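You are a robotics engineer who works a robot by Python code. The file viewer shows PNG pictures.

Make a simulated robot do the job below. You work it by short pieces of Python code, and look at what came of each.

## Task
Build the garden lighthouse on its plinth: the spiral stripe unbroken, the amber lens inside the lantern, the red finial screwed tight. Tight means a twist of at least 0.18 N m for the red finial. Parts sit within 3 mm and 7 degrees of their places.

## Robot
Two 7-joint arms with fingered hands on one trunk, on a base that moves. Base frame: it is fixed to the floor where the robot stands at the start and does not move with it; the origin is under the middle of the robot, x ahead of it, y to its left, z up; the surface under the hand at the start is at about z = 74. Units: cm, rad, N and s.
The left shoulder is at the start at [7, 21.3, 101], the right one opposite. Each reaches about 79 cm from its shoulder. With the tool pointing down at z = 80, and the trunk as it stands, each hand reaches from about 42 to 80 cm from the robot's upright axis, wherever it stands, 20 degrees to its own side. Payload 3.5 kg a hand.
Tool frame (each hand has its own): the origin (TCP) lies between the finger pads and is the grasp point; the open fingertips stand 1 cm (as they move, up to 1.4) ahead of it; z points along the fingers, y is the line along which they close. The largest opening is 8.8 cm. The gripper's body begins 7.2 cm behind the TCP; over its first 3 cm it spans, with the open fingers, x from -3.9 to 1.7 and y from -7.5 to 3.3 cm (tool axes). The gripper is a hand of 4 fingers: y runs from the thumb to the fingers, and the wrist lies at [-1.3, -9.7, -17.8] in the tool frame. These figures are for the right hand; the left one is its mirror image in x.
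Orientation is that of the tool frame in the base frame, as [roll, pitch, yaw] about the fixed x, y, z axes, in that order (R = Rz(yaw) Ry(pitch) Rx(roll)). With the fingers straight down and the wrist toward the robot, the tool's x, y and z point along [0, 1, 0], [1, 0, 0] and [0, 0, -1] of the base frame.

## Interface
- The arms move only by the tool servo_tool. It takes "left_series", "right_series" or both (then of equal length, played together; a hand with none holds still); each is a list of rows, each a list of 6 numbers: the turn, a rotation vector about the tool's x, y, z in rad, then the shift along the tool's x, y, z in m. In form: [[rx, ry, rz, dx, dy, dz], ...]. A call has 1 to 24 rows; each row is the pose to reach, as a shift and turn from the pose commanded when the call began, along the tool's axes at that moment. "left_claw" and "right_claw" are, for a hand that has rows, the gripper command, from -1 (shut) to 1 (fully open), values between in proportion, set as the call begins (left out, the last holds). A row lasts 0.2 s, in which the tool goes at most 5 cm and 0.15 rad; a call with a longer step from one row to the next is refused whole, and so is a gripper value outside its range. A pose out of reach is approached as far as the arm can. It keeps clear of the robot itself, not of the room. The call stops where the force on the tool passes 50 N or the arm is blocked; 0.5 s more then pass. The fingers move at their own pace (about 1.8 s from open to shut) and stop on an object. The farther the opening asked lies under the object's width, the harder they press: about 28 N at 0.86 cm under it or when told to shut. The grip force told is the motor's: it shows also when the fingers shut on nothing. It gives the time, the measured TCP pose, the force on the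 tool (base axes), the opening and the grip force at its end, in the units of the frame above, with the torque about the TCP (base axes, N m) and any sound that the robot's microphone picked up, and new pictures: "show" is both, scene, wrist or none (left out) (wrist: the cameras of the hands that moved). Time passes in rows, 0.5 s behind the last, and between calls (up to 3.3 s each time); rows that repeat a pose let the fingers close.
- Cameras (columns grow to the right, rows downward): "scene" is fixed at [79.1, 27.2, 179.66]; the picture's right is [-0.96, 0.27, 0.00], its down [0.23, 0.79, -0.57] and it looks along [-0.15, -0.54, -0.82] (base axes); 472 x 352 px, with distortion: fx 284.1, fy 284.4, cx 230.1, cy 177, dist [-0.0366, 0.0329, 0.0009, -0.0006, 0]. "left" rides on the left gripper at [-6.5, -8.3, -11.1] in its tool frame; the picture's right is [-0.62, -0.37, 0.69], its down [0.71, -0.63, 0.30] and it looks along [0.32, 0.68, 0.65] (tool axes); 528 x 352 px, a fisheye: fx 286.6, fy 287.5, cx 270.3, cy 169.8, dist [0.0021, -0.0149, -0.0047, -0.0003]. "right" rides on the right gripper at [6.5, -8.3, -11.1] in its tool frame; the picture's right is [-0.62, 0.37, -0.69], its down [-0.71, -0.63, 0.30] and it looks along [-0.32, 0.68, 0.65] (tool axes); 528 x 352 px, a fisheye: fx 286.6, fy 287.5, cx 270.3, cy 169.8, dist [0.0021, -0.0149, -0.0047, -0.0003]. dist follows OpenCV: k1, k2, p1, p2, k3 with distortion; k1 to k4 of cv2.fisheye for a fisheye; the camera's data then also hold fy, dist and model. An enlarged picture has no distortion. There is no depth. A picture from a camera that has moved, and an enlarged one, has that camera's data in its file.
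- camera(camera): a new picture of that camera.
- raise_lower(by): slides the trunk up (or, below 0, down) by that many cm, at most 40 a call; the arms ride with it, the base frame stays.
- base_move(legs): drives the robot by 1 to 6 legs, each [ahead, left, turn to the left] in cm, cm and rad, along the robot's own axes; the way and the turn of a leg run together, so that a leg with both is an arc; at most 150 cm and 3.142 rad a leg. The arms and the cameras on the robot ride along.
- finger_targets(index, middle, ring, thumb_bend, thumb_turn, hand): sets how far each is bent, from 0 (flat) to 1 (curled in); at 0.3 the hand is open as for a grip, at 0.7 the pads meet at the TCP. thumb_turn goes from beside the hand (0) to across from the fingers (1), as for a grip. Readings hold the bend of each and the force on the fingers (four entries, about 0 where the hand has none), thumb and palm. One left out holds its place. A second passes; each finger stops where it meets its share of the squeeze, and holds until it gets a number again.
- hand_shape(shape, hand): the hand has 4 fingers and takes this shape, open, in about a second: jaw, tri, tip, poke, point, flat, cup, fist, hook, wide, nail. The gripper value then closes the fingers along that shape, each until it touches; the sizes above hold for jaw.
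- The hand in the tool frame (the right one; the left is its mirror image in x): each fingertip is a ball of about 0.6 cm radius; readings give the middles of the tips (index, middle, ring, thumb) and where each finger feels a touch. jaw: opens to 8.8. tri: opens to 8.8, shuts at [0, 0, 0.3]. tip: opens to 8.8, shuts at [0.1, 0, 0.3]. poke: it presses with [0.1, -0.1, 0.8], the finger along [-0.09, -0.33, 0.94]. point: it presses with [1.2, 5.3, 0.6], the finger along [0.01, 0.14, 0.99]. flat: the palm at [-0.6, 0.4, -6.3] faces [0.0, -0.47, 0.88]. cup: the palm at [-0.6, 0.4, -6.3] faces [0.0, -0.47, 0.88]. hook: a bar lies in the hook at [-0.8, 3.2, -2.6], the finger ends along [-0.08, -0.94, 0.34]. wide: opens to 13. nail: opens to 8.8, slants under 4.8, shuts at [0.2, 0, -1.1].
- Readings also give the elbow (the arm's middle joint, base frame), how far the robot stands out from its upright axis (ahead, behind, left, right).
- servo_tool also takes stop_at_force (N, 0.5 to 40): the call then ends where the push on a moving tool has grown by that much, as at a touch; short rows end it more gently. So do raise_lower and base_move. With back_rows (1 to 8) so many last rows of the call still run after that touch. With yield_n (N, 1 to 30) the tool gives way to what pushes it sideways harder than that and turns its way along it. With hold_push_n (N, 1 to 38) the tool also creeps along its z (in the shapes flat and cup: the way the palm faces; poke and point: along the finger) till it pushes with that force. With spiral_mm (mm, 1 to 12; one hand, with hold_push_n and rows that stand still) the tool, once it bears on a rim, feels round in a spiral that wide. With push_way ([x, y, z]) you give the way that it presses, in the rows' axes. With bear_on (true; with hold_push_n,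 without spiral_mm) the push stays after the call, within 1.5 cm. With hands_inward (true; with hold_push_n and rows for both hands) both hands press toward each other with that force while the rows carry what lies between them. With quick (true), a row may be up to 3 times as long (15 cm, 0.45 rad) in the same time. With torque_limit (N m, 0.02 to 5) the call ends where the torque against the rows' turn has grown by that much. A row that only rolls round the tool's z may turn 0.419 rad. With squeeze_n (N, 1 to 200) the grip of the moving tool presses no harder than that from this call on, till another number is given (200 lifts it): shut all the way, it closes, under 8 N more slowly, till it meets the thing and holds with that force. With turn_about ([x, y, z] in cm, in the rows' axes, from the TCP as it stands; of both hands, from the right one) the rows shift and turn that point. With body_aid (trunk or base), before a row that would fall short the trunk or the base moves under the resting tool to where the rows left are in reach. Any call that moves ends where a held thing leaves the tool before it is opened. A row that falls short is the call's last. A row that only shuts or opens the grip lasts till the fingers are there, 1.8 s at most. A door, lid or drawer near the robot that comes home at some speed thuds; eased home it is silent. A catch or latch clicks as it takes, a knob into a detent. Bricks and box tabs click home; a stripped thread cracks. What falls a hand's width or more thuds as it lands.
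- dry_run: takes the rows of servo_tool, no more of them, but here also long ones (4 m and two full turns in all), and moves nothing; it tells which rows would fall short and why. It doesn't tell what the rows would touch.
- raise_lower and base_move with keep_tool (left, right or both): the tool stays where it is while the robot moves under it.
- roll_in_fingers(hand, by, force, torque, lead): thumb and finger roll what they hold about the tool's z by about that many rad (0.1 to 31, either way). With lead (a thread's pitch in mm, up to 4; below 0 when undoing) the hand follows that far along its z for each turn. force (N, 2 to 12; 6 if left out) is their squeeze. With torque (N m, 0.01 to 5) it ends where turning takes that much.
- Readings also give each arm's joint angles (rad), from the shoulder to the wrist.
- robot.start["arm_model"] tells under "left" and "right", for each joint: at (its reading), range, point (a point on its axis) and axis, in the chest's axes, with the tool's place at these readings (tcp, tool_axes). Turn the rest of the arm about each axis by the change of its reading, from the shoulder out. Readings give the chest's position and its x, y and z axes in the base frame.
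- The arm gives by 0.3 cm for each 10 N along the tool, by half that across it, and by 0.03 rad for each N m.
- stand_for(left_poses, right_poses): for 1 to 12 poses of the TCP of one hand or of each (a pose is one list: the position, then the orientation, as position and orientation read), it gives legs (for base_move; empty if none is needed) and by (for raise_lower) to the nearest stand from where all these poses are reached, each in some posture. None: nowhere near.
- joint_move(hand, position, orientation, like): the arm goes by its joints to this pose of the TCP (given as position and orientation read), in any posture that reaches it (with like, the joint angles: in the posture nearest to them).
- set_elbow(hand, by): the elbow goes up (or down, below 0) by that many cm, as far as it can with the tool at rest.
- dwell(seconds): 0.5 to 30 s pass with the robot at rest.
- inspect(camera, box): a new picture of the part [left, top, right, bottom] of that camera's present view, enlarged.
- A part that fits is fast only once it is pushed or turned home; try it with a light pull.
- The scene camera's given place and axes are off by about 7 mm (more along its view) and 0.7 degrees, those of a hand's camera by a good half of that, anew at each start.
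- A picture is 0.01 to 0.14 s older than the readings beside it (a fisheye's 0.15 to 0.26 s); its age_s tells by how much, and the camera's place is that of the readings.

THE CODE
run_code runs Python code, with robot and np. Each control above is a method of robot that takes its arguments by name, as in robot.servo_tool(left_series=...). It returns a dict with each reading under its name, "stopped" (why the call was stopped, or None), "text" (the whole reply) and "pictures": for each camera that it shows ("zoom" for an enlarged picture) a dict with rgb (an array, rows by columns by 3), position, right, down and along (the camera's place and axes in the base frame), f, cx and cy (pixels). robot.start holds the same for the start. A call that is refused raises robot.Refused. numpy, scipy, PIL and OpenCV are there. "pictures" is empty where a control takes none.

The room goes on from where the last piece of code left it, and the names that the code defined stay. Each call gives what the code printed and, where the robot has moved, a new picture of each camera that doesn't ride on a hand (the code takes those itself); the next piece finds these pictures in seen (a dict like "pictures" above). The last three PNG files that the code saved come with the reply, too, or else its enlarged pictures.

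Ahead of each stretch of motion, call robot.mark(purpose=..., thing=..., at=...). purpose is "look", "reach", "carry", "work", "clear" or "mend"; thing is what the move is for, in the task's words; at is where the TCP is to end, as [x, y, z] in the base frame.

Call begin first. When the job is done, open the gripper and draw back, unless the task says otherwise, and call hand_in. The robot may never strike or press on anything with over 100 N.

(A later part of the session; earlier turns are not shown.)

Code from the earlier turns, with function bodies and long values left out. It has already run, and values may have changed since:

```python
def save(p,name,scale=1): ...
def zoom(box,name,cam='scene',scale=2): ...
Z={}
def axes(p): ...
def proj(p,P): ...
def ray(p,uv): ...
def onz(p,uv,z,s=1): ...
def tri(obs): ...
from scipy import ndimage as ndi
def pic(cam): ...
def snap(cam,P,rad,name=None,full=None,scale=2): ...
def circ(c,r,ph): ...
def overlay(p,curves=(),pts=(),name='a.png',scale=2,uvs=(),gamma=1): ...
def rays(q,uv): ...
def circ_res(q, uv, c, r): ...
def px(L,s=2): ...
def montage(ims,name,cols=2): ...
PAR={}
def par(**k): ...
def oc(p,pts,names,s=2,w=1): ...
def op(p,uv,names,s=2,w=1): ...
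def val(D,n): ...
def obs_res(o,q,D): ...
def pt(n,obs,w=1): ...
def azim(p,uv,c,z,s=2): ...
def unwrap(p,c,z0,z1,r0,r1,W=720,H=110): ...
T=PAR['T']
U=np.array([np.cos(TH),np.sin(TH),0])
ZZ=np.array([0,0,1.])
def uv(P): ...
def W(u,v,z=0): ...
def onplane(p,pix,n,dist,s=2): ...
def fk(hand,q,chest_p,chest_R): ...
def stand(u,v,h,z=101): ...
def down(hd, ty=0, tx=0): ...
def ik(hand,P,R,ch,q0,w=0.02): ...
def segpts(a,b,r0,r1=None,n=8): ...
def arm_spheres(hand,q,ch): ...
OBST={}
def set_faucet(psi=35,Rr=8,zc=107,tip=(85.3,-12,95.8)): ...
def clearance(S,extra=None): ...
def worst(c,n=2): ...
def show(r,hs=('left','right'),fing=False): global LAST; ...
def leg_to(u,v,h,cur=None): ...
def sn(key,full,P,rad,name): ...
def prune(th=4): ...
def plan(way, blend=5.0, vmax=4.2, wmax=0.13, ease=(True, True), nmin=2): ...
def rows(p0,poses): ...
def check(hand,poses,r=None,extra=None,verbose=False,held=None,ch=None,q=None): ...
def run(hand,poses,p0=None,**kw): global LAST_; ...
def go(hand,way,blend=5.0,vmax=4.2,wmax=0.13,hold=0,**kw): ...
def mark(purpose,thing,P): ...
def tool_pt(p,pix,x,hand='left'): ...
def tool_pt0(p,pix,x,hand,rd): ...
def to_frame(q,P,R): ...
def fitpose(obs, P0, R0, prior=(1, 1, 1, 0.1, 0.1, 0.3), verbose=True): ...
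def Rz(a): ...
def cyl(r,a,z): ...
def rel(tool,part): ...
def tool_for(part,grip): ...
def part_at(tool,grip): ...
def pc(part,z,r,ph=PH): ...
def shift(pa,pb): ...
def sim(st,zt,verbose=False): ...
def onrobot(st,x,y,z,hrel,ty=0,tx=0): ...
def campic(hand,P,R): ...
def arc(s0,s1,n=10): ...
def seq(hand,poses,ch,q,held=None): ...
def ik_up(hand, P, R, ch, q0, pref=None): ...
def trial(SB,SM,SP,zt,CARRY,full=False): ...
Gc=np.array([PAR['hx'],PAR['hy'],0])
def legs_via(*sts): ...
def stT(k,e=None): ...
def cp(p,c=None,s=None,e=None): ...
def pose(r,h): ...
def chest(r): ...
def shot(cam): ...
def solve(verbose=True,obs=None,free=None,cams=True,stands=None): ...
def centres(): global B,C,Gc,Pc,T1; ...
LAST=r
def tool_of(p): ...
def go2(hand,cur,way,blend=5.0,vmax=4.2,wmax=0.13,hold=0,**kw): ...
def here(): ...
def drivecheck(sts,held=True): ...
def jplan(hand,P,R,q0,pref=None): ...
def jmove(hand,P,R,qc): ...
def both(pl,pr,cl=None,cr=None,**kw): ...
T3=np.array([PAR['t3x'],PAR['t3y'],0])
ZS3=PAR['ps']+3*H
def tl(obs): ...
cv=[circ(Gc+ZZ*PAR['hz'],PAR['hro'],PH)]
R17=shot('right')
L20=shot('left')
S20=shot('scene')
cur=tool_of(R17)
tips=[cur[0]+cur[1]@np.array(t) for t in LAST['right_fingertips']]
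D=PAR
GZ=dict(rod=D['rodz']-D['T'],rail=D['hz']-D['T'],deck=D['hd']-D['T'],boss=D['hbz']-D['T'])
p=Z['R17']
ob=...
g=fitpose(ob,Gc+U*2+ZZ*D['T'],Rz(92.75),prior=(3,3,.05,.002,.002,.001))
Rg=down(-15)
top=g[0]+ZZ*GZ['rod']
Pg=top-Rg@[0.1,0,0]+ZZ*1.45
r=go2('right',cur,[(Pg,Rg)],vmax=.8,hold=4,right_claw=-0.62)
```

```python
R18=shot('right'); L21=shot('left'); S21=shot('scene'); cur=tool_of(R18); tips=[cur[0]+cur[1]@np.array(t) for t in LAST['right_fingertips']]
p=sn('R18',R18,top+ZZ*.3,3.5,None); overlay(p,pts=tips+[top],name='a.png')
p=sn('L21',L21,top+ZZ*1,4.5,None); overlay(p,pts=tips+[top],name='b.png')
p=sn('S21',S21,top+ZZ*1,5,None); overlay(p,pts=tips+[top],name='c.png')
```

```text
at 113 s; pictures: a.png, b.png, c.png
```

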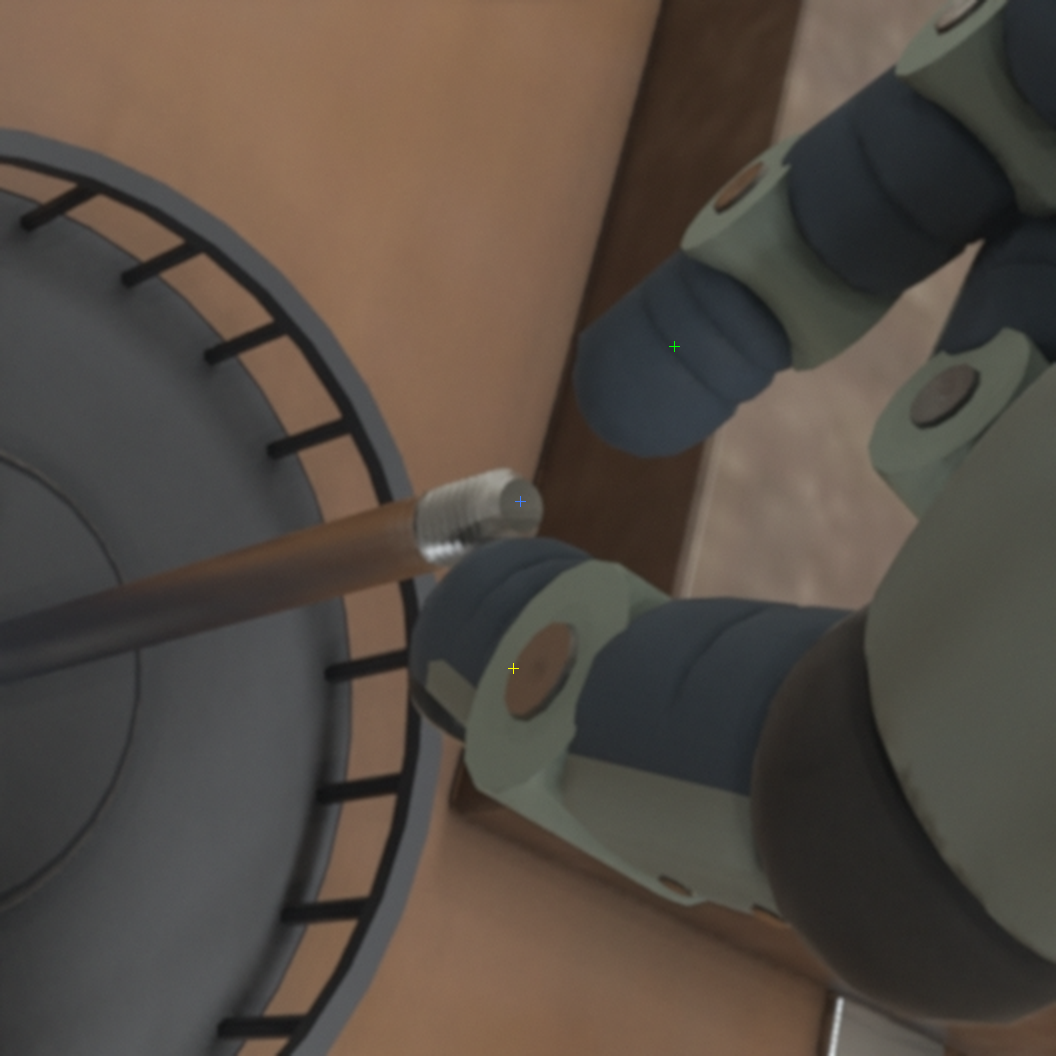

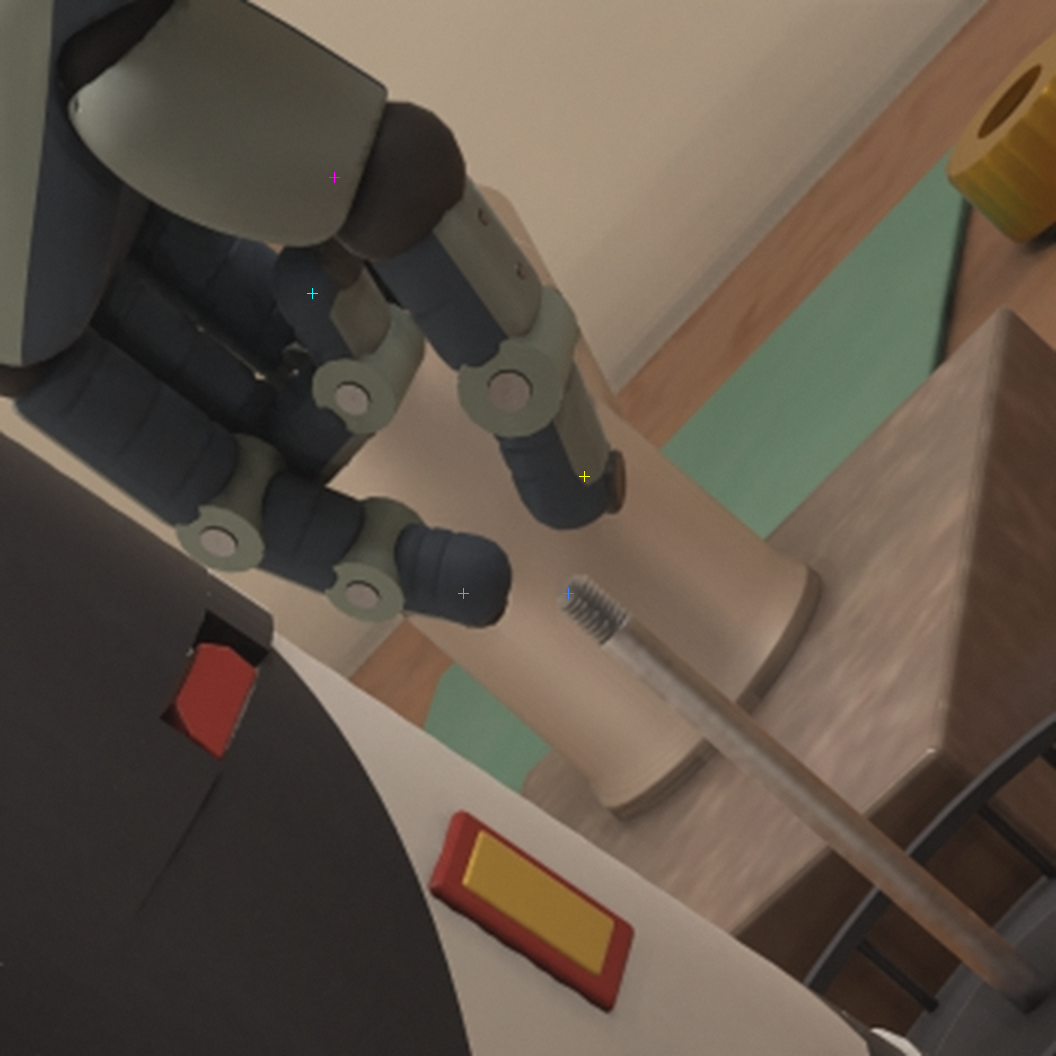

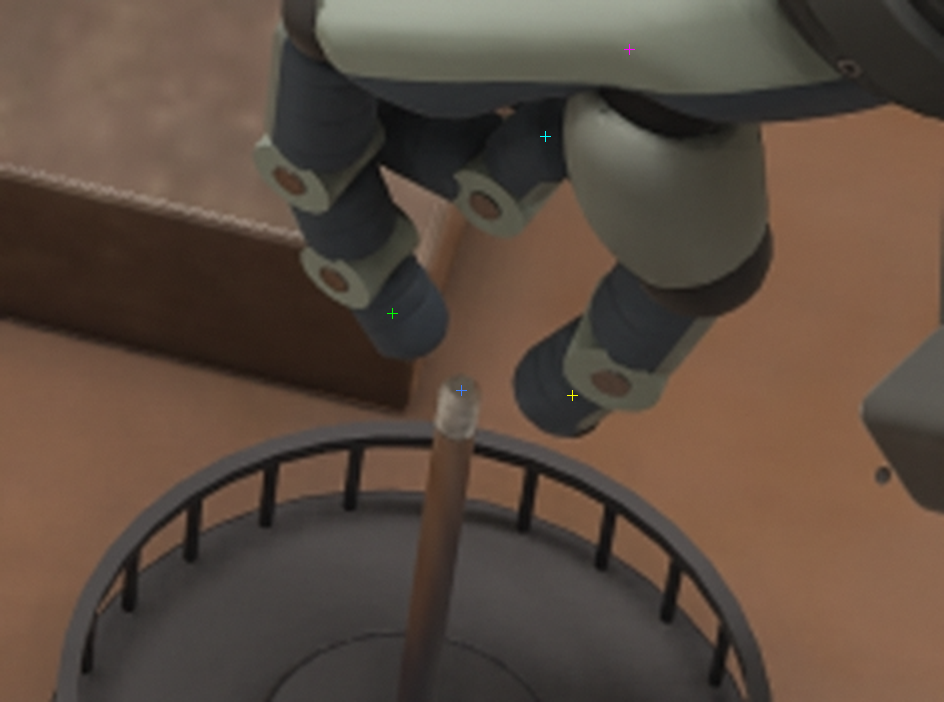

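```python
a,b_,c_=cp(Z['R18']),cp(Z['L21']),cp(Z['S21'])
rod=tl([(a,(521,503),2),(b_,(573,591),2),(c_,(460,390),2)]); ix=tl([(a,(654,378),2),(b_,(467,580),2),(c_,(406,318),2)]); th=tl([(a,(512,642),2),(b_,(567,477),2),(c_,(561,388),2)])
print(rod,ix,th); off=rod[0]-(ix[0]+th[0])/2; print(off)
Pg=cur[0]+cur[1]@[off[0],off[1],off[2]+1.65]; print(uv(Pg))
r=go2('right',cur,[(Pg,cur[1])],vmax=.9,stop_at_force=3)
if not r['stopped']:
    r=robot.servo_tool(right_series=[[0,0,0,0,0,0]]*4,right_claw=-1,squeeze_n=7); show(r,('right',),True)
```

```text
(array([-0.068,  0.164,  1.317]), [0.01, 0.04, 0.03]) (array([0.061, 1.051, 0.185]), [0.09, 0.04, 0.06]) (array([ 0.135, -1.413,  0.028]), [0.07, 0.02, 0.07])
[-0.167  0.345  1.211]
[60.747 -4.887 84.293]
t 114.7 stopped: None base [ 9.586 15.835] -0.3 chest z 116.94 {}
  right uv [60.702 -4.979 84.28 ] hd -15.2 z [-0.003  0.004 -1.   ] F [0.3, 0.1, -0.1] M [0.0, 0.0, 0.03] w 1.7 grip 0.0 q [2.15, -0.119, 0.024, 1.97, 0.199, 0.426, 0.414] elb [ 42.497  -2.011 130.34 ]
   tips [[0.09, 1.45, 0.23], [-0.71, -0.23, -3.98], [-2.2, -0.67, -4.58], [-0.05, -1.57, 0.27]] bend [0.63, 0.93, 0.95, 0.63, 1.0] ff [0.1, 0.0, 0.0, 0.1, 0.0, 0.0] {}
t 116.3 stopped: None base [ 9.586 15.835] -0.3 chest z 116.94 {}
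  right uv [60.746 -5.011 84.23 ] hd -15.2 z [-0.003  0.004 -1.   ] F [-0.3, -0.2, -0.9] M [0.01, 0.0, -0.01] w 0.01 grip 6.9 q [2.147, -0.117, 0.023, 1.969, 0.197, 0.428, 0.414] elb [ 42.692  -1.981 130.47 ]
   tips [[0.07, 0.53, 0.38], [-0.72, -0.3, -4.6], [-2.12, -0.58, -5.2], [0.03, -0.73, 0.29]] bend [0.68, 0.98, 0.99, 0.7, 1.0] ff [6.5, 0.0, 0.1, 0.1, 6.2, 0.0] {'right_touch': [[0.16, 0.26, 0.41], None, None, [0.22, -0.26, 0.38]]}
at 116 s; pictures: scene
```

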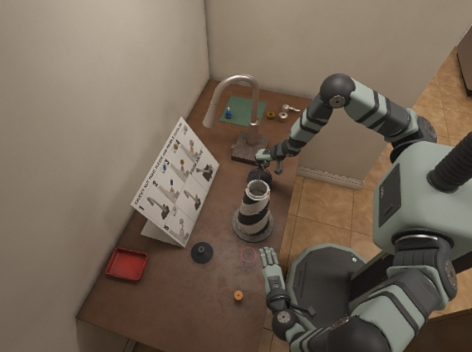

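```python
cur=pose(LAST,'right')
mark('carry','gallery with its rod',T3+ZZ*(ZS3+10.1))
r=go('right',[(cur[0]+ZZ*2.0,cur[1])],vmax=.8,hold=3); print(r.get('right_mean force'))
R19=shot('right'); L22=shot('left'); S22=shot('scene'); cur=tool_of(R19); g2=(g[0]+ZZ*2,g[1]); cv=[pc(g2,GZ['rail'],D['hro'])]
p=sn('R19',R19,g[0]+ZZ*8,6.5,None); overlay(p,cv,name='a.png')
p=sn('L22',L22,g[0]+ZZ*7.5,8,None); overlay(p,cv,name='b.png',gamma=.6)
p=sn('S22',S22,g[0]+ZZ*8,7,None); overlay(p,cv,name='c.png')
```

```text
t 118.4 stopped: stopped in row 8 (right hand): the held thing left the tool; the commanded pose is now the measured one base [ 9.586 15.835] -0.3 chest z 116.94 {}
  right uv [60.794 -4.956 86.17 ] hd -15.2 z [ 0.     0.004 -1.   ] F [0.3, -1.0, 0.1] M [0.01, 0.01, 0.03] w 0.0 grip 7.2 q [2.21, -0.113, 0.026, 1.995, 0.188, 0.393, 0.4] elb [ 41.8    -2.349 132.31 ]
   tips [[0.23, 0.17, 0.28], [-0.72, -0.2, -4.96], [-2.1, -0.48, -5.5], [-0.01, -0.51, 0.2]] bend [0.71, 1.0, 1.0, 0.69, 1.0] ff [0.0, 0.1, 0.0, 0.0, 0.0, 0.0] {}
[0.18, -0.18, -0.41]
at 118 s; pictures: scene, a.png, b.png, c.png
```

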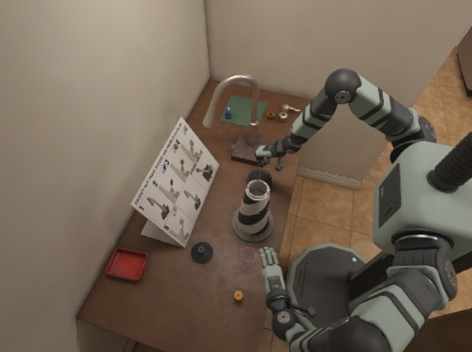

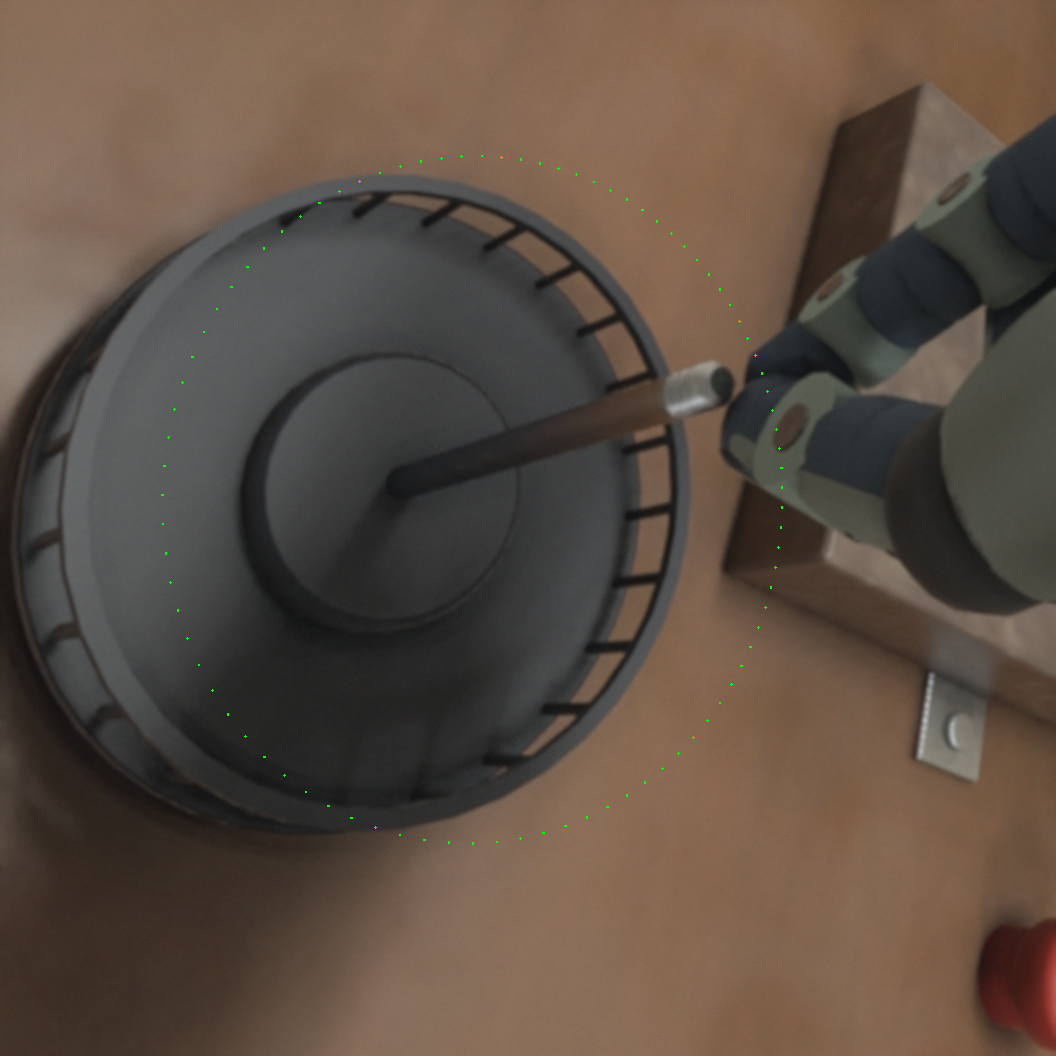

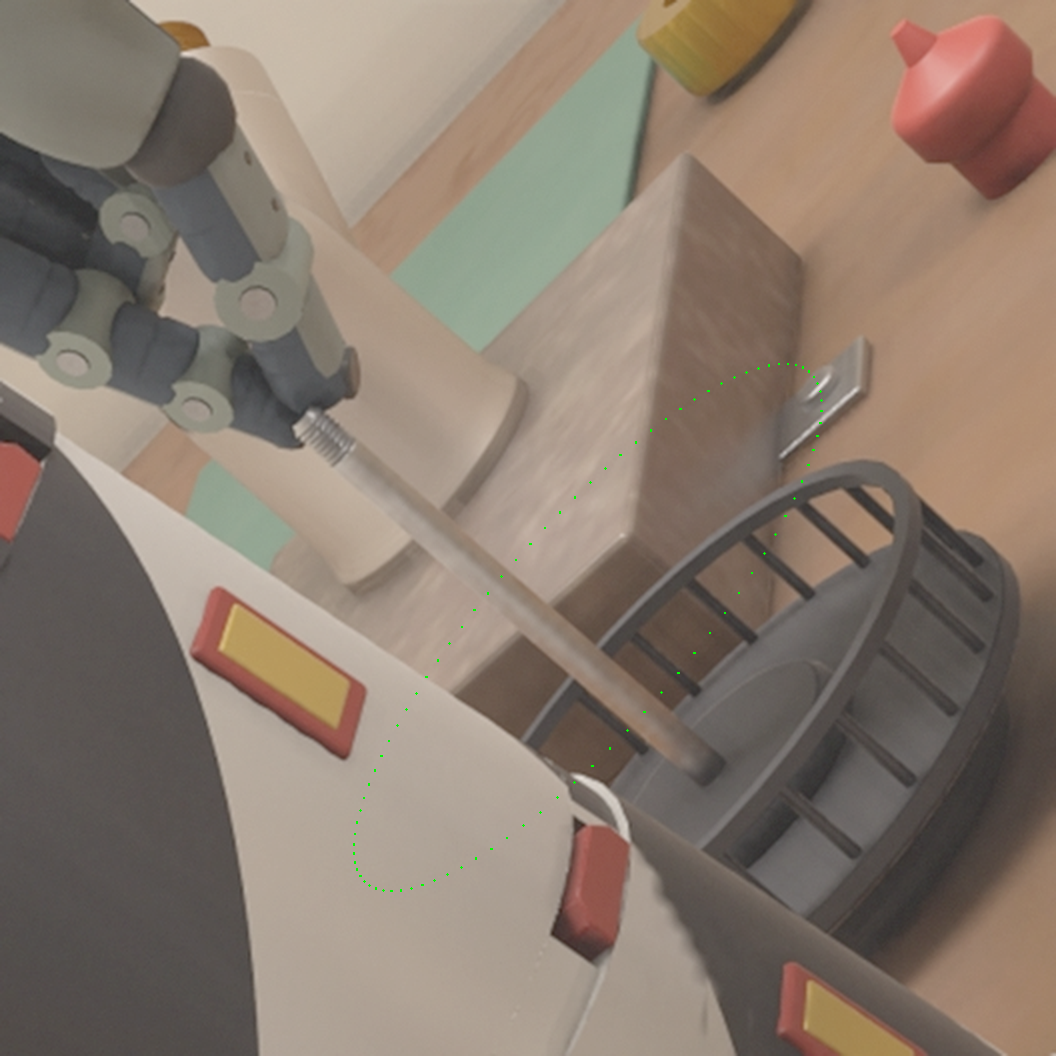

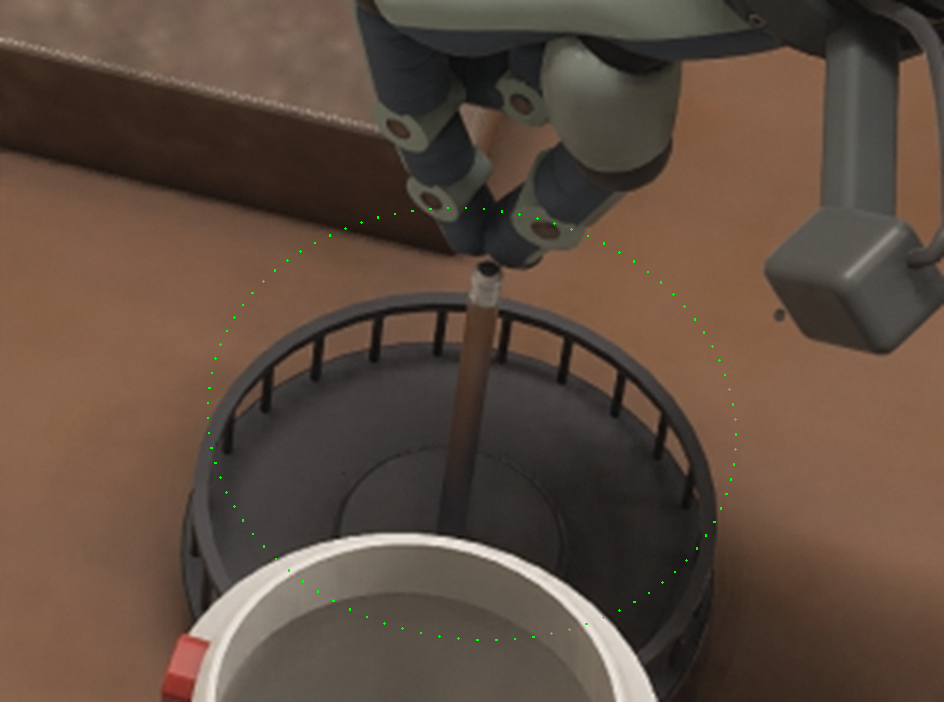

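```python
p=Z['R19']
ob=[('p',p,(722,384),(0,0,GZ['rod'])),('c',p,[(400,174),(530,209),(630,300),(690,480),(660,645),(540,778),(370,829),(220,790),(110,685),(61,510),(110,340),(240,215)],(GZ['rail'],D['hro'])),
('p',Z['L22'],(308,420),(0,0,GZ['rod'])),('p',Z['S22'],(488,270),(0,0,GZ['rod'])),('c',Z['S22'],[(193,495),(240,380),(340,307),(440,292),(620,350),(700,450)],(GZ['rail'],D['hro']))]
g=fitpose(ob,g[0],Rz(92.75),prior=(3,3,.05,.002,.002,.001))
print('posts',[azim(p,u,g[0],D['hd']) for u in [(626,451),(628,517),(616,584),(588,649),(580,332),(539,285),(487,248),(426,224)]])
p=sn('L22b',L22,g[0]+ZZ*1,5,None); a=np.asarray(p['rgb']).astype(float); lo,hi=np.percentile(a,.5),np.percentile(a,30)
q=dict(p); q['rgb']=np.clip((ndi.gaussian_filter(a,(.7,.7,0))-lo)/(hi-lo)*255,0,255)
overlay(q,pts=[g[0]+Rz(0)@np.array(cyl(4.1,a_,0)) for a_ in (90,105,120,135,150,165)],name='a.png')
ch=chest(LAST); q0=np.array(LAST['right_joint angles'])
print(down(0,30)[:,0]@ZZ,down(0,-30)[:,0]@ZZ)
TY=30 if down(0,30)[:,0]@ZZ>0 else -30
for h0 in (-30,-20):
  for dh in (70,85,100):
    ps=plan([pose(LAST,'right'),(g[0]+ZZ*14,down(h0,TY)),(g[0]+ZZ*3,down(h0,TY))]); q1,e,w=seq('right',ps,ch,q0)
    ps=plan([ps[-1],(g[0]+ZZ*31,down(h0+dh/3,TY)),(T3+ZZ*105,down(h0+dh,TY)),(T3+ZZ*102.5,down(h0+dh,TY))]); q2,e2,w2=seq('right',ps,ch,q1)
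    print(h0,dh,q1,e,'|',q2,e2,uv(fk('right',q2,*ch)[2][3]))
```

```text
fit [60.53  -3.993 74.168] axis [0.    0.001 1.   ] az 92.7 sd [0.013 0.017 0.023 0.002 0.002 0.001] rms [0.8, 1.9, 0.5, 1.2, 2.4]
posts [(-92.1, 5.14), (-107.2, 5.14), (-122.3, 5.15), (-137.3, 5.15), (-61.5, 5.13), (-46.5, 5.12), (-31.4, 5.12), (-16.3, 5.11)]
0.49999999999999994 -0.49999999999999994
-30 70 [ 1.815  0.171  0.013  1.863 -0.191  0.831  0.425] 0.0 | [ 2.402  0.005  0.083  1.735 -0.724 -0.266 -0.13 ] 0.0 [ 38.458  -5.325 136.819]
-30 85 [ 1.815  0.171  0.013  1.863 -0.191  0.831  0.425] 0.0 | [ 2.284  0.019  0.087  1.518 -0.865 -0.506 -0.205] 0.0 [ 40.625  -5.733 134.103]
-30 100 [ 1.815  0.171  0.013  1.863 -0.191  0.831  0.425] 0.0 | [ 2.139  0.036  0.15   1.255 -0.997 -0.771 -0.22 ] 0.0 [ 42.84   -6.069 130.421]
-20 70 [ 1.798  0.27  -0.025  1.811 -0.445  0.702  0.073] 0.0 | [ 2.326  0.02   0.087  1.597 -0.81  -0.427 -0.191] 0.0 [ 39.892  -5.754 135.094]
-20 85 [ 1.798  0.27  -0.025  1.811 -0.445  0.702  0.073] 0.0 | [ 2.192  0.037  0.132  1.353 -0.937 -0.684 -0.232] 0.0 [ 42.083  -6.136 131.812]
-20 100 [ 1.798  0.27  -0.025  1.811 -0.445  0.702  0.073] 0.0 | [ 2.018  0.063  0.282  1.061 -1.034 -1.003 -0.228] 0.0 [ 44.228  -6.511 127.206]
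at 118 s; pictures: a.png
```

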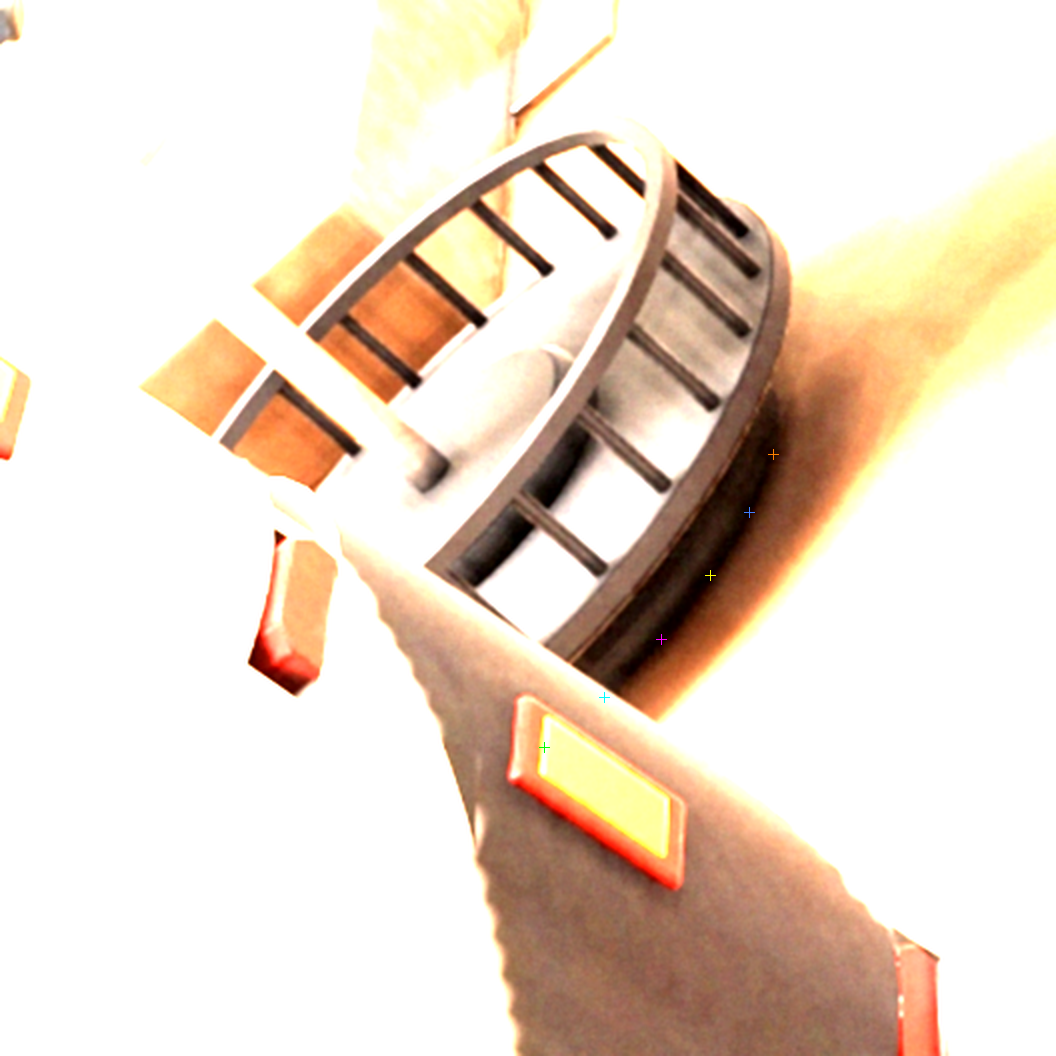

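```python
ps=shot('scene'); pr=shot('right'); pl=shot('left')
save(ps,'s.png',2); save(pr,'r.png',2); save(pl,'l.png',2)
import dis
print(down.__doc__, plan.__doc__, go.__doc__, check.__doc__, sn.__doc__)
print(OBST)
```

```text
array([ 82.481, -42.11 ,  95.973]), 0.4), (array([ 83.779, -40.077,  95.973]), 0.4), (array([ 85.076, -38.044,  95.973]), 0.4), (array([ 86.374, -36.011,  95.973]), 0.4), (array([ 87.672, -33.978,  95.973]), 0.4), (array([ 88.969, -31.945,  95.973]), 0.4), (array([ 90.267, -29.912,  95.973]), 0.4), (array([ 91.564, -27.879,  95.973]), 0.4), (array([ 92.862, -25.847,  95.973]), 0.4), (array([ 94.16 , -23.814,  95.973]), 0.4), (array([ 95.457, -21.781,  95.973]), 0.4), (array([ 74.501, -57.045,  98.336]), 0.4), (array([ 75.799, -55.012,  98.336]), 0.4), (array([ 77.097, -52.979,  98.336]), 0.4), (array([ 78.394, -50.946,  98.336]), 0.4), (array([ 79.692, -48.913,  98.336]), 0.4), (array([ 80.989, -46.88 ,  98.336]), 0.4), (array([ 82.287, -44.847,  98.336]), 0.4), (array([ 83.585, -42.814,  98.336]), 0.4), (array([ 84.882, -40.781,  98.336]), 0.4), (array([ 86.18 , -38.748,  98.336]), 0.4), (array([ 87.477, -36.715,  98.336]), 0.4), (array([ 88.775, -34.683,  98.336]), 0.4), (array([ 90.073, -32.65 ,  98.336]), 0.4), (array([ 91.37 , -30.617,  98.336]), 0.4), (array([ 92.668, -28.584,  98.336]), 0.4), (array([ 93.966, -26.551,  98.336]), 0.4), (array([ 95.263, -24.518,  98.336]), 0.4), (array([ 96.561, -22.485,  98.336]), 0.4), (array([ 75.605, -57.749, 100.7  ]), 0.4), (array([ 76.902, -55.716, 100.7  ]), 0.4), (array([ 78.2  , -53.683, 100.7  ]), 0.4), (array([ 79.498, -51.65 , 100.7  ]), 0.4), (array([ 80.795, -49.617, 100.7  ]), 0.4), (array([ 82.093, -47.584, 100.7  ]), 0.4), (array([ 83.39 , -45.552, 100.7  ]), 0.4), (array([ 84.688, -43.519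, 100.7  ]), 0.4), (array([ 85.986, -41.486, 100.7  ]), 0.4), (array([ 87.283, -39.453, 100.7  ]), 0.4), (array([ 88.581, -37.42 , 100.7  ]), 0.4), (array([ 89.879, -35.387, 100.7  ]), 0.4), (array([ 91.176, -33.354, 100.7  ]), 0.4), (array([ 92.474, -31.321, 100.7  ]), 0.4), (array([ 93.771, -29.288, 100.7  ]), 0.4), (array([ 95.069, -27.255, 100.7  ]), 0.4), (array([ 96.367, -25.222, 100.7  ]), 0.4), (array([ 97.664, -23.189, 100.7  ]), 0.4)], 'gallery': [(array([ 46.977, -34.877,  78.   ]), np.float64(0.4)), (array([ 46.977, -34.877,  80.   ]), np.float64(0.4)), (array([ 46.977, -34.877,  82.   ]), np.float64(0.4)), (array([ 46.977, -34.877,  84.   ]), np.float64(0.4)), (array([ 46.977, -34.877,  86.   ]), np.float64(0.4)), (array([ 46.977, -34.877,  74.   ]), 5.5)], 'cart': [(array([ 50.532, -80.302,  76.   ]), 1.8), (array([ 50.532, -80.302,  78.   ]), 1.8), (array([ 50.532, -80.302,  79.   ]), 1.8)], 'tower': [(array([ 65.563, -18.345,  76.   ]), 0.6), (array([ 63.263, -18.345,  80.   ]), 0.6), (array([ 62.763, -18.345,  85.   ]), 0.6), (array([ 62.263, -18.345,  89.   ]), 0.6), (array([ 61.963, -18.345,  92.   ]), 0.6), (array([ 61.563, -18.345,  96.   ]), 0.6), (array([ 61.163, -18.345,  99.   ]), 0.6), (array([ 60.563, -18.345, 100.   ]), 0.6), (array([ 64.89 , -15.174,  76.   ]), 0.6), (array([ 62.788, -16.109,  80.   ]), 0.6), (array([ 62.332, -16.312,  85.   ]), 0.6), (array([ 61.875, -16.516,  89.   ]), 0.6), (array([ 61.601, -16.638,  92.   ]), 0.6), (array([ 61.235, -16.8  ,  96.   ]), 0.6), (array([ 60.87 , -16.963,  99.   ]), 0.6), (array([ 60.322, -17.207, 100.   ]), 0.6), (array([ 62.985, -12.551,  76.   ]), 0.6), (array([ 61.445, -14.259,  80.   ]), 0.6), (array([ 61.111, -14.631,  85.   ]), 0.6), (array([ 60.776, -15.002,  89.   ]), 0.6), (array([ 60.575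, -15.225,  92.   ]), 0.6), (array([ 60.307, -15.522,  96.   ]), 0.6), (array([ 60.04 , -15.819,  99.   ]), 0.6), (array([ 59.638, -16.265, 100.   ]), 0.6), (array([ 60.179, -10.928,  76.   ]), 0.6), (array([ 59.466, -13.115,  80.   ]), 0.6), (array([ 59.312, -13.591,  85.   ]), 0.6), (array([ 59.157, -14.066,  89.   ]), 0.6), (array([ 59.064, -14.351,  92.   ]), 0.6), (array([ 58.94 , -14.732,  96.   ]), 0.6), (array([ 58.816, -15.112,  99.   ]), 0.6), (array([ 58.63 , -15.683, 100.   ]), 0.6), (array([ 56.955, -10.587,  76.   ]), 0.6), (array([ 57.193, -12.875,  80.   ]), 0.6), (array([ 57.245, -13.372,  85.   ]), 0.6), (array([ 57.297, -13.869,  89.   ]), 0.6), (array([ 57.328, -14.168,  92.   ]), 0.6), (array([ 57.369, -14.566,  96.   ]), 0.6), (array([ 57.411, -14.963,  99.   ]), 0.6), (array([ 57.473, -15.56 , 100.   ]), 0.6), (array([ 53.871, -11.586,  76.   ]), 0.6), (array([ 55.019, -13.579,  80.   ]), 0.6), (array([ 55.268, -14.012,  85.   ]), 0.6), (array([ 55.518, -14.446,  89.   ]), 0.6), (array([ 55.667, -14.705,  92.   ]), 0.6), (array([ 55.867, -15.052,  96.   ]), 0.6), (array([ 56.067, -15.399,  99.   ]), 0.6), (array([ 56.366, -15.919, 100.   ]), 0.6), (array([ 51.459, -13.752,  76.   ]), 0.6), (array([ 53.318, -15.107,  80.   ]), 0.6), (array([ 53.722, -15.401,  85.   ]), 0.6), (array([ 54.126, -15.695,  89.   ]), 0.6), (array([ 54.369, -15.872,  92.   ]), 0.6), (array([ 54.692, -16.108,  96.   ]), 0.6), (array([ 55.015, -16.343,  99.   ]), 0.6), (array([ 55.5  , -16.696, 100.   ]), 0.6), (array([ 50.136, -16.712,  76.   ]), 0.6), (array([ 52.385, -17.194,  80.   ]), 0.6), (array([ 52.874, -17.298,  85.   ]), 0.6), (array([ 53.363, -17.403,  89.   ]), 0.6), (array([ 53.657, -17.466,  92.   ]), 0.6), (array([ 54.048, -17.549,  96.   ]), 0.6), (array([ 54.439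, -17.633,  99.   ]), 0.6), (array([ 55.026, -17.759, 100.   ]), 0.6), (array([ 50.131, -19.954,  76.   ]), 0.6), (array([ 52.382, -19.479,  80.   ]), 0.6), (array([ 52.871, -19.376,  85.   ]), 0.6), (array([ 53.36 , -19.273,  89.   ]), 0.6), (array([ 53.654, -19.211,  92.   ]), 0.6), (array([ 54.045, -19.129,  96.   ]), 0.6), (array([ 54.437, -19.046,  99.   ]), 0.6), (array([ 55.024, -18.923, 100.   ]), 0.6), (array([ 51.444, -22.918,  76.   ]), 0.6), (array([ 53.308, -21.569,  80.   ]), 0.6), (array([ 53.713, -21.276,  85.   ]), 0.6), (array([ 54.118, -20.983,  89.   ]), 0.6), (array([ 54.361, -20.807,  92.   ]), 0.6), (array([ 54.685, -20.573,  96.   ]), 0.6), (array([ 55.009, -20.338,  99.   ]), 0.6), (array([ 55.495, -19.986, 100.   ]), 0.6), (array([ 53.849, -25.092,  76.   ]), 0.6), (array([ 55.003, -23.102,  80.   ]), 0.6), (array([ 55.254, -22.67 ,  85.   ]), 0.6), (array([ 55.505, -22.237,  89.   ]), 0.6), (array([ 55.656, -21.978,  92.   ]), 0.6), (array([ 55.856, -21.632,  96.   ]), 0.6), (array([ 56.057, -21.286,  99.   ]), 0.6), (array([ 56.358, -20.767, 100.   ]), 0.6), (array([ 56.93, -26.1 ,  76.  ]), 0.6), (array([ 57.176, -23.814,  80.   ]), 0.6), (array([ 57.229, -23.316,  85.   ]), 0.6), (array([ 57.283, -22.819,  89.   ]), 0.6), (array([ 57.315, -22.521,  92.   ]), 0.6), (array([ 57.357, -22.123,  96.   ]), 0.6), (array([ 57.4  , -21.726,  99.   ]), 0.6), (array([ 57.464, -21.129, 100.   ]), 0.6), (array([ 60.155, -25.769,  76.   ]), 0.6), (array([ 59.45, -23.58,  80.  ]), 0.6), (array([ 59.296, -23.104,  85.   ]), 0.6), (array([ 59.143, -22.628,  89.   ]), 0.6), (array([ 59.051, -22.343,  92.   ]), 0.6), (array([ 58.929, -21.962,  96.   ]), 0.6), (array([ 58.806, -21.581,  99.   ]), 0.6), (array([ 58.622, -21.01 , 100.   ]), 0.6), (array([ 62.967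, -24.156,  76.   ]), 0.6), (array([ 61.432, -22.442,  80.   ]), 0.6), (array([ 61.099, -22.07 ,  85.   ]), 0.6), (array([ 60.765, -21.697,  89.   ]), 0.6), (array([ 60.565, -21.474,  92.   ]), 0.6), (array([ 60.298, -21.176,  96.   ]), 0.6), (array([ 60.032, -20.878,  99.   ]), 0.6), (array([ 59.631, -20.431, 100.   ]), 0.6), (array([ 64.88 , -21.539,  76.   ]), 0.6), (array([ 62.781, -20.597,  80.   ]), 0.6), (array([ 62.325, -20.392,  85.   ]), 0.6), (array([ 61.869, -20.188,  89.   ]), 0.6), (array([ 61.595, -20.065,  92.   ]), 0.6), (array([ 61.23 , -19.901,  96.   ]), 0.6), (array([ 60.865, -19.737,  99.   ]), 0.6), (array([ 60.318, -19.491, 100.   ]), 0.6), (array([ 65.563, -18.37 ,  76.   ]), 0.6), (array([ 63.263, -18.363,  80.   ]), 0.6), (array([ 62.763, -18.361,  85.   ]), 0.6), (array([ 62.263, -18.359,  89.   ]), 0.6), (array([ 61.963, -18.358,  92.   ]), 0.6), (array([ 61.563, -18.357,  96.   ]), 0.6), (array([ 61.163, -18.356,  99.   ]), 0.6), (array([ 60.563, -18.354, 100.   ]), 0.6)]}
at 118 s; pictures: s.png, r.png, l.png
```

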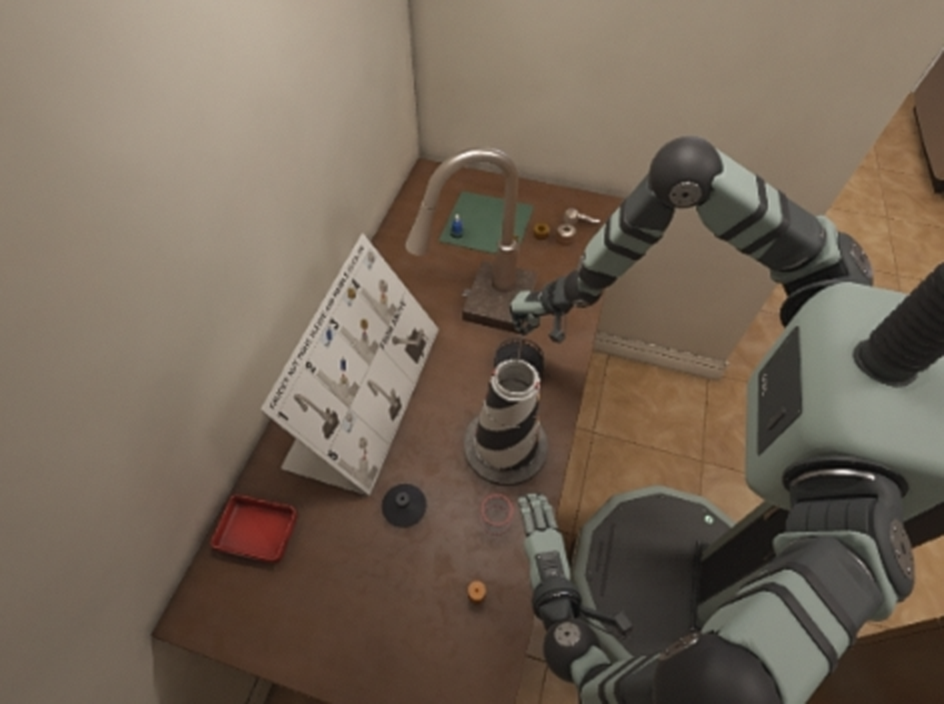

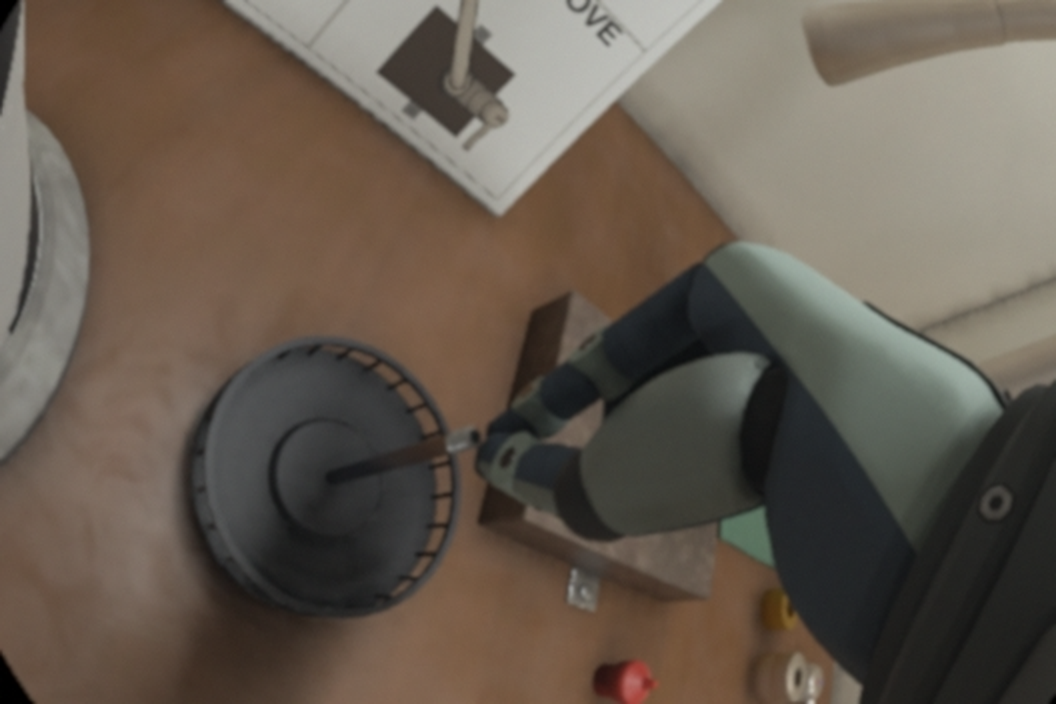

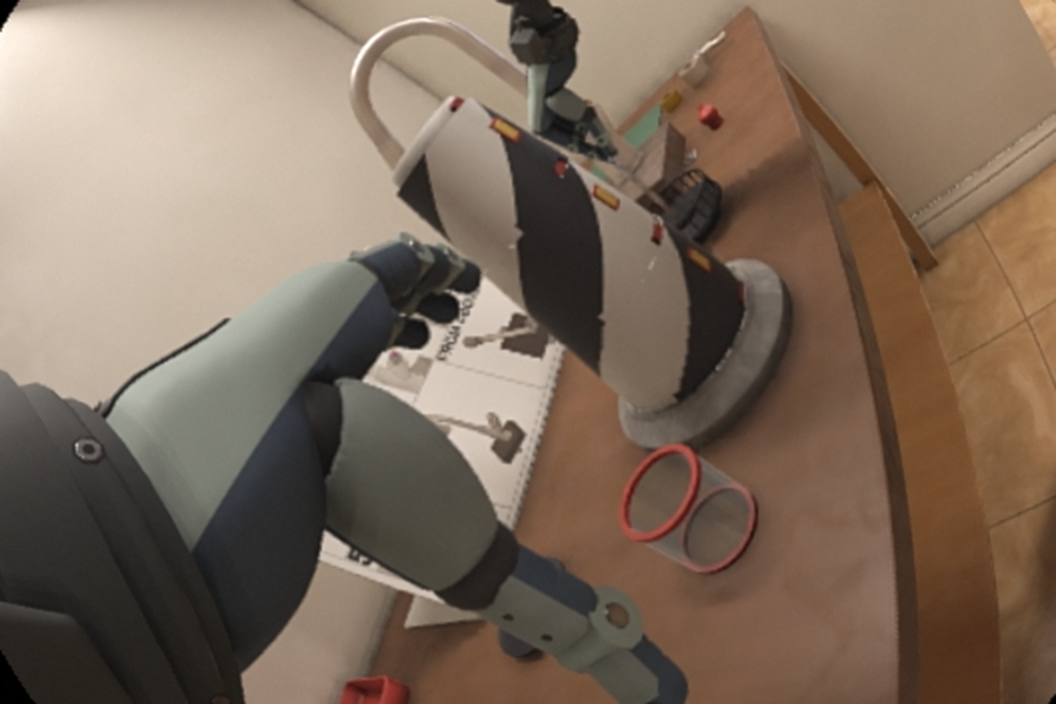

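```python
import inspect as _i
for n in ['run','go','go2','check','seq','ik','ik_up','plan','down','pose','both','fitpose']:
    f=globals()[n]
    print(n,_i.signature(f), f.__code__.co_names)
np.set_printoptions(precision=2,suppress=True)
P,R=pose(LAST,'right'); print(uv(P),R)
print(down(0,30)); print(down(-25,30))
print(g[0],uv(g[0]))
```

```text
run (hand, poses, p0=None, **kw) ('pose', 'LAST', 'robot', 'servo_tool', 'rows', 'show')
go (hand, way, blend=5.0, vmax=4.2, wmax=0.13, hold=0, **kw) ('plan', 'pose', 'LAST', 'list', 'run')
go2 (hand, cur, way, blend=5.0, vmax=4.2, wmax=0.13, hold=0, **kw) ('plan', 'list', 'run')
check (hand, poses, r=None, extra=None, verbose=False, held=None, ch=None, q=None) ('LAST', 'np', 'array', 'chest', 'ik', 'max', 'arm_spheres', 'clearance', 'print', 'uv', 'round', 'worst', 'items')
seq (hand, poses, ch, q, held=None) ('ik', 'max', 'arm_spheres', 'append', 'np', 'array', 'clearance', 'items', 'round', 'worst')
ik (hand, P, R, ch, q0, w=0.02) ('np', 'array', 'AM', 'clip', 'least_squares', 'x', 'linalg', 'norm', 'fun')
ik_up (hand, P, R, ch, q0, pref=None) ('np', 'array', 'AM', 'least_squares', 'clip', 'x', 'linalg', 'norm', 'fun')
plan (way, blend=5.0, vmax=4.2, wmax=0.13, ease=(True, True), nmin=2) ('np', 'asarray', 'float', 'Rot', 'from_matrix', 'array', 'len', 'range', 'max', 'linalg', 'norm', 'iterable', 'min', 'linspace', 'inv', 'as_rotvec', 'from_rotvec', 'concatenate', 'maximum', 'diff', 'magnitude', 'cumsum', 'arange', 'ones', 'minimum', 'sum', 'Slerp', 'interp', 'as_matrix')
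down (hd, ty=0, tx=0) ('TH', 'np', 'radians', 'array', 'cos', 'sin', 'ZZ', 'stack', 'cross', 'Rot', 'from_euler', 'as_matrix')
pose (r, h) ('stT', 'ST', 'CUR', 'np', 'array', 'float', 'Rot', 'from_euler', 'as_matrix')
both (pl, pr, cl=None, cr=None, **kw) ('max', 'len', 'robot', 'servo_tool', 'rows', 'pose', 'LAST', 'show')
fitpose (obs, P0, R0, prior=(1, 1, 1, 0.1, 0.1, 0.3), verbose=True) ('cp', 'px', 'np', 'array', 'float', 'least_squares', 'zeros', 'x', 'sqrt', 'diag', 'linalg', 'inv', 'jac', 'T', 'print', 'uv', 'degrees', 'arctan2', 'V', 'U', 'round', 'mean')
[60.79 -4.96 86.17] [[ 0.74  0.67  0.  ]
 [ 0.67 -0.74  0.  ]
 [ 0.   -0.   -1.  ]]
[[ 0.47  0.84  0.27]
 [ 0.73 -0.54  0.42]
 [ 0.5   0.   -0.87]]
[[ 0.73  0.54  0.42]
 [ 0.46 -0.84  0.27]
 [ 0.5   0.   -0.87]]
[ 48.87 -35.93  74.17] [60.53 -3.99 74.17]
at 118 s; pictures: none, as the robot has not moved
```

```python
H0=-30; TY=30
Rg=down(H0,TY); xh=down(H0)[:,0]; yh=down(H0)[:,1]
G0=g[0].copy()
Pg=np.array([G0[0],G0[1],T+2.45])+0.55*xh
Ph=Pg.copy(); Ph[2]=88.3
P,R=pose(LAST,'right')
way=[(P,R),(P+[0,0,2.2],R),(Ph,Rg)]
p1=plan(way,blend=1.0,vmax=2.5); print(len(p1))
p2=plan([(Ph,Rg),(Pg,Rg)],vmax=2.5)
print(check('right',list(p1)+list(p2)))
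d=robot.dry_run(right_series=rows((P,R),list(p1)+list(p2))); print(d['text'])
T3b=W(58.45,15.53,0)
for turn in (88,103,118):
    Rp=down(H0+turn,TY); Pp=T3b+0.55*down(H0+turn)[:,0]+[0,0,ZS3+2.45+3]
    Pu=Pg.copy(); Pu[2]=Pp[2]
    p3=plan([(Pg,Rg),(Pu,down(H0+turn*.5,TY)),(Pp,Rp)],blend=4)
    print(turn,len(p3),check('right',list(p1)+list(p2)+list(p3)))
```

```text
8
ik err 0.00 q end [ 1.81  0.16  0.03  1.85 -0.16  0.83  0.45] [(-0.5, 'gallery', 'wrist'), (0.7, 'table', 'fing'), (6.2, 'tower', 'cam'), (11.1, 'faucet', 'fing'), (12.3, 'board', 'fing')]
[ 1.81  0.16  0.03  1.85 -0.16  0.83  0.45]
every row is in reach
right fingertips at the last pose, as now bent (base frame): [[49.8, -35.9, 77.0], [46.6, -37.1, 81.1], [45.2, -37.6, 80.9], [49.3, -35.4, 77.0]]
ik err 0.00 q end [ 2.32 -0.    0.07  1.48 -0.95 -0.56 -0.14] [(-0.5, 'gallery', 'wrist'), (0.7, 'table', 'fing'), (3.1, 'tower', 'fing'), (11.1, 'faucet', 'fing'), (12.3, 'board', 'fing')]
88 15 [ 2.32 -0.    0.07  1.48 -0.95 -0.56 -0.14]
ik err 0.00 q end [ 2.16  0.03  0.15  1.2  -1.09 -0.83 -0.14] [(-0.5, 'gallery', 'wrist'), (0.7, 'table', 'fing'), (2.8, 'tower', 'fing'), (10.9, 'faucet', 'wrist'), (12.3, 'board', 'fing')]
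103 17 [ 2.16  0.03  0.15  1.2  -1.09 -0.83 -0.14]
ik err 0.00 q end [ 1.94  0.08  0.45  0.89 -1.12 -1.24 -0.13] [(-0.5, 'gallery', 'wrist'), (0.7, 'table', 'fing'), (2.6, 'tower', 'fing'), (9.7, 'faucet', 'wrist'), (12.3, 'board', 'fing')]
118 19 [ 1.94  0.08  0.45  0.89 -1.12 -1.24 -0.13]
at 118 s; pictures: scene
```

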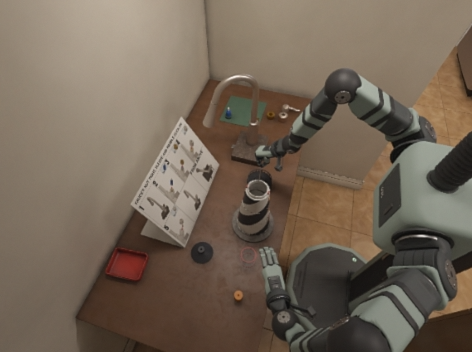

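```python
OBST['gallery']=[(np.array([G0[0],G0[1],z]),0.4) for z in (78,80,82,84,85.6)]
print(check('right',list(p2)))
mark('reach','gallery',Pg)
r=run('right',list(p1))
r=robot.hand_shape(shape='wide',hand='right'); show(r,('right',),True)
```

```text
ik err 0.00 q end [ 1.81  0.16  0.02  1.85 -0.16  0.83  0.45] [(0.2, 'gallery', 'wrist'), (0.7, 'table', 'fing'), (7.7, 'tower', 'fing'), (11.1, 'faucet', 'fing'), (12.3, 'board', 'fing')]
[ 1.81  0.16  0.02  1.85 -0.16  0.83  0.45]
t 121.1 stopped: None base [ 9.59 15.83] -0.3 chest z 116.94 {}
  right uv [60.79 -3.77 88.17] hd -29.7 z [ 0.24  0.43 -0.87] F [0.1, -0.1, 0.4] M [-0.02, -0.02, 0.01] w 0.0 grip 6.6 q [2.215, 0.183, 0.019, 2.122, -0.079, 0.7, 0.48] elb [ 41.49 -10.93 132.16]
   tips [[0.22, 0.27, 0.31], [-0.72, -0.2, -4.96], [-2.1, -0.48, -5.5], [-0.01, -0.51, 0.2]] bend [0.7, 1.0, 1.0, 0.69, 1.0] ff [0.0, 0.1, 0.0, 0.1, 0.0, 0.1] {}
t 122.0 stopped: None base [ 9.59 15.83] -0.3 chest z 116.94 {}
  right uv [60.79 -3.77 88.19] hd -29.7 z [ 0.24  0.43 -0.87] F [-0.5, -0.2, -0.2] M [0.0, 0.02, 0.0] w 12.43 grip 0.1 q [2.215, 0.183, 0.019, 2.122, -0.077, 0.698, 0.48] elb [ 41.49 -10.93 132.16]
   tips [[0.39, 6.68, -0.95], [-0.96, 6.44, -0.84], [-2.36, 6.2, -0.97], [-0.07, -6.83, -1.03]] bend [0.16, 0.2, 0.2, 0.0, 1.0] ff [0.1, 0.0, 0.0, 0.0, 0.1, 0.0] {}
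at 122 s; pictures: scene
```

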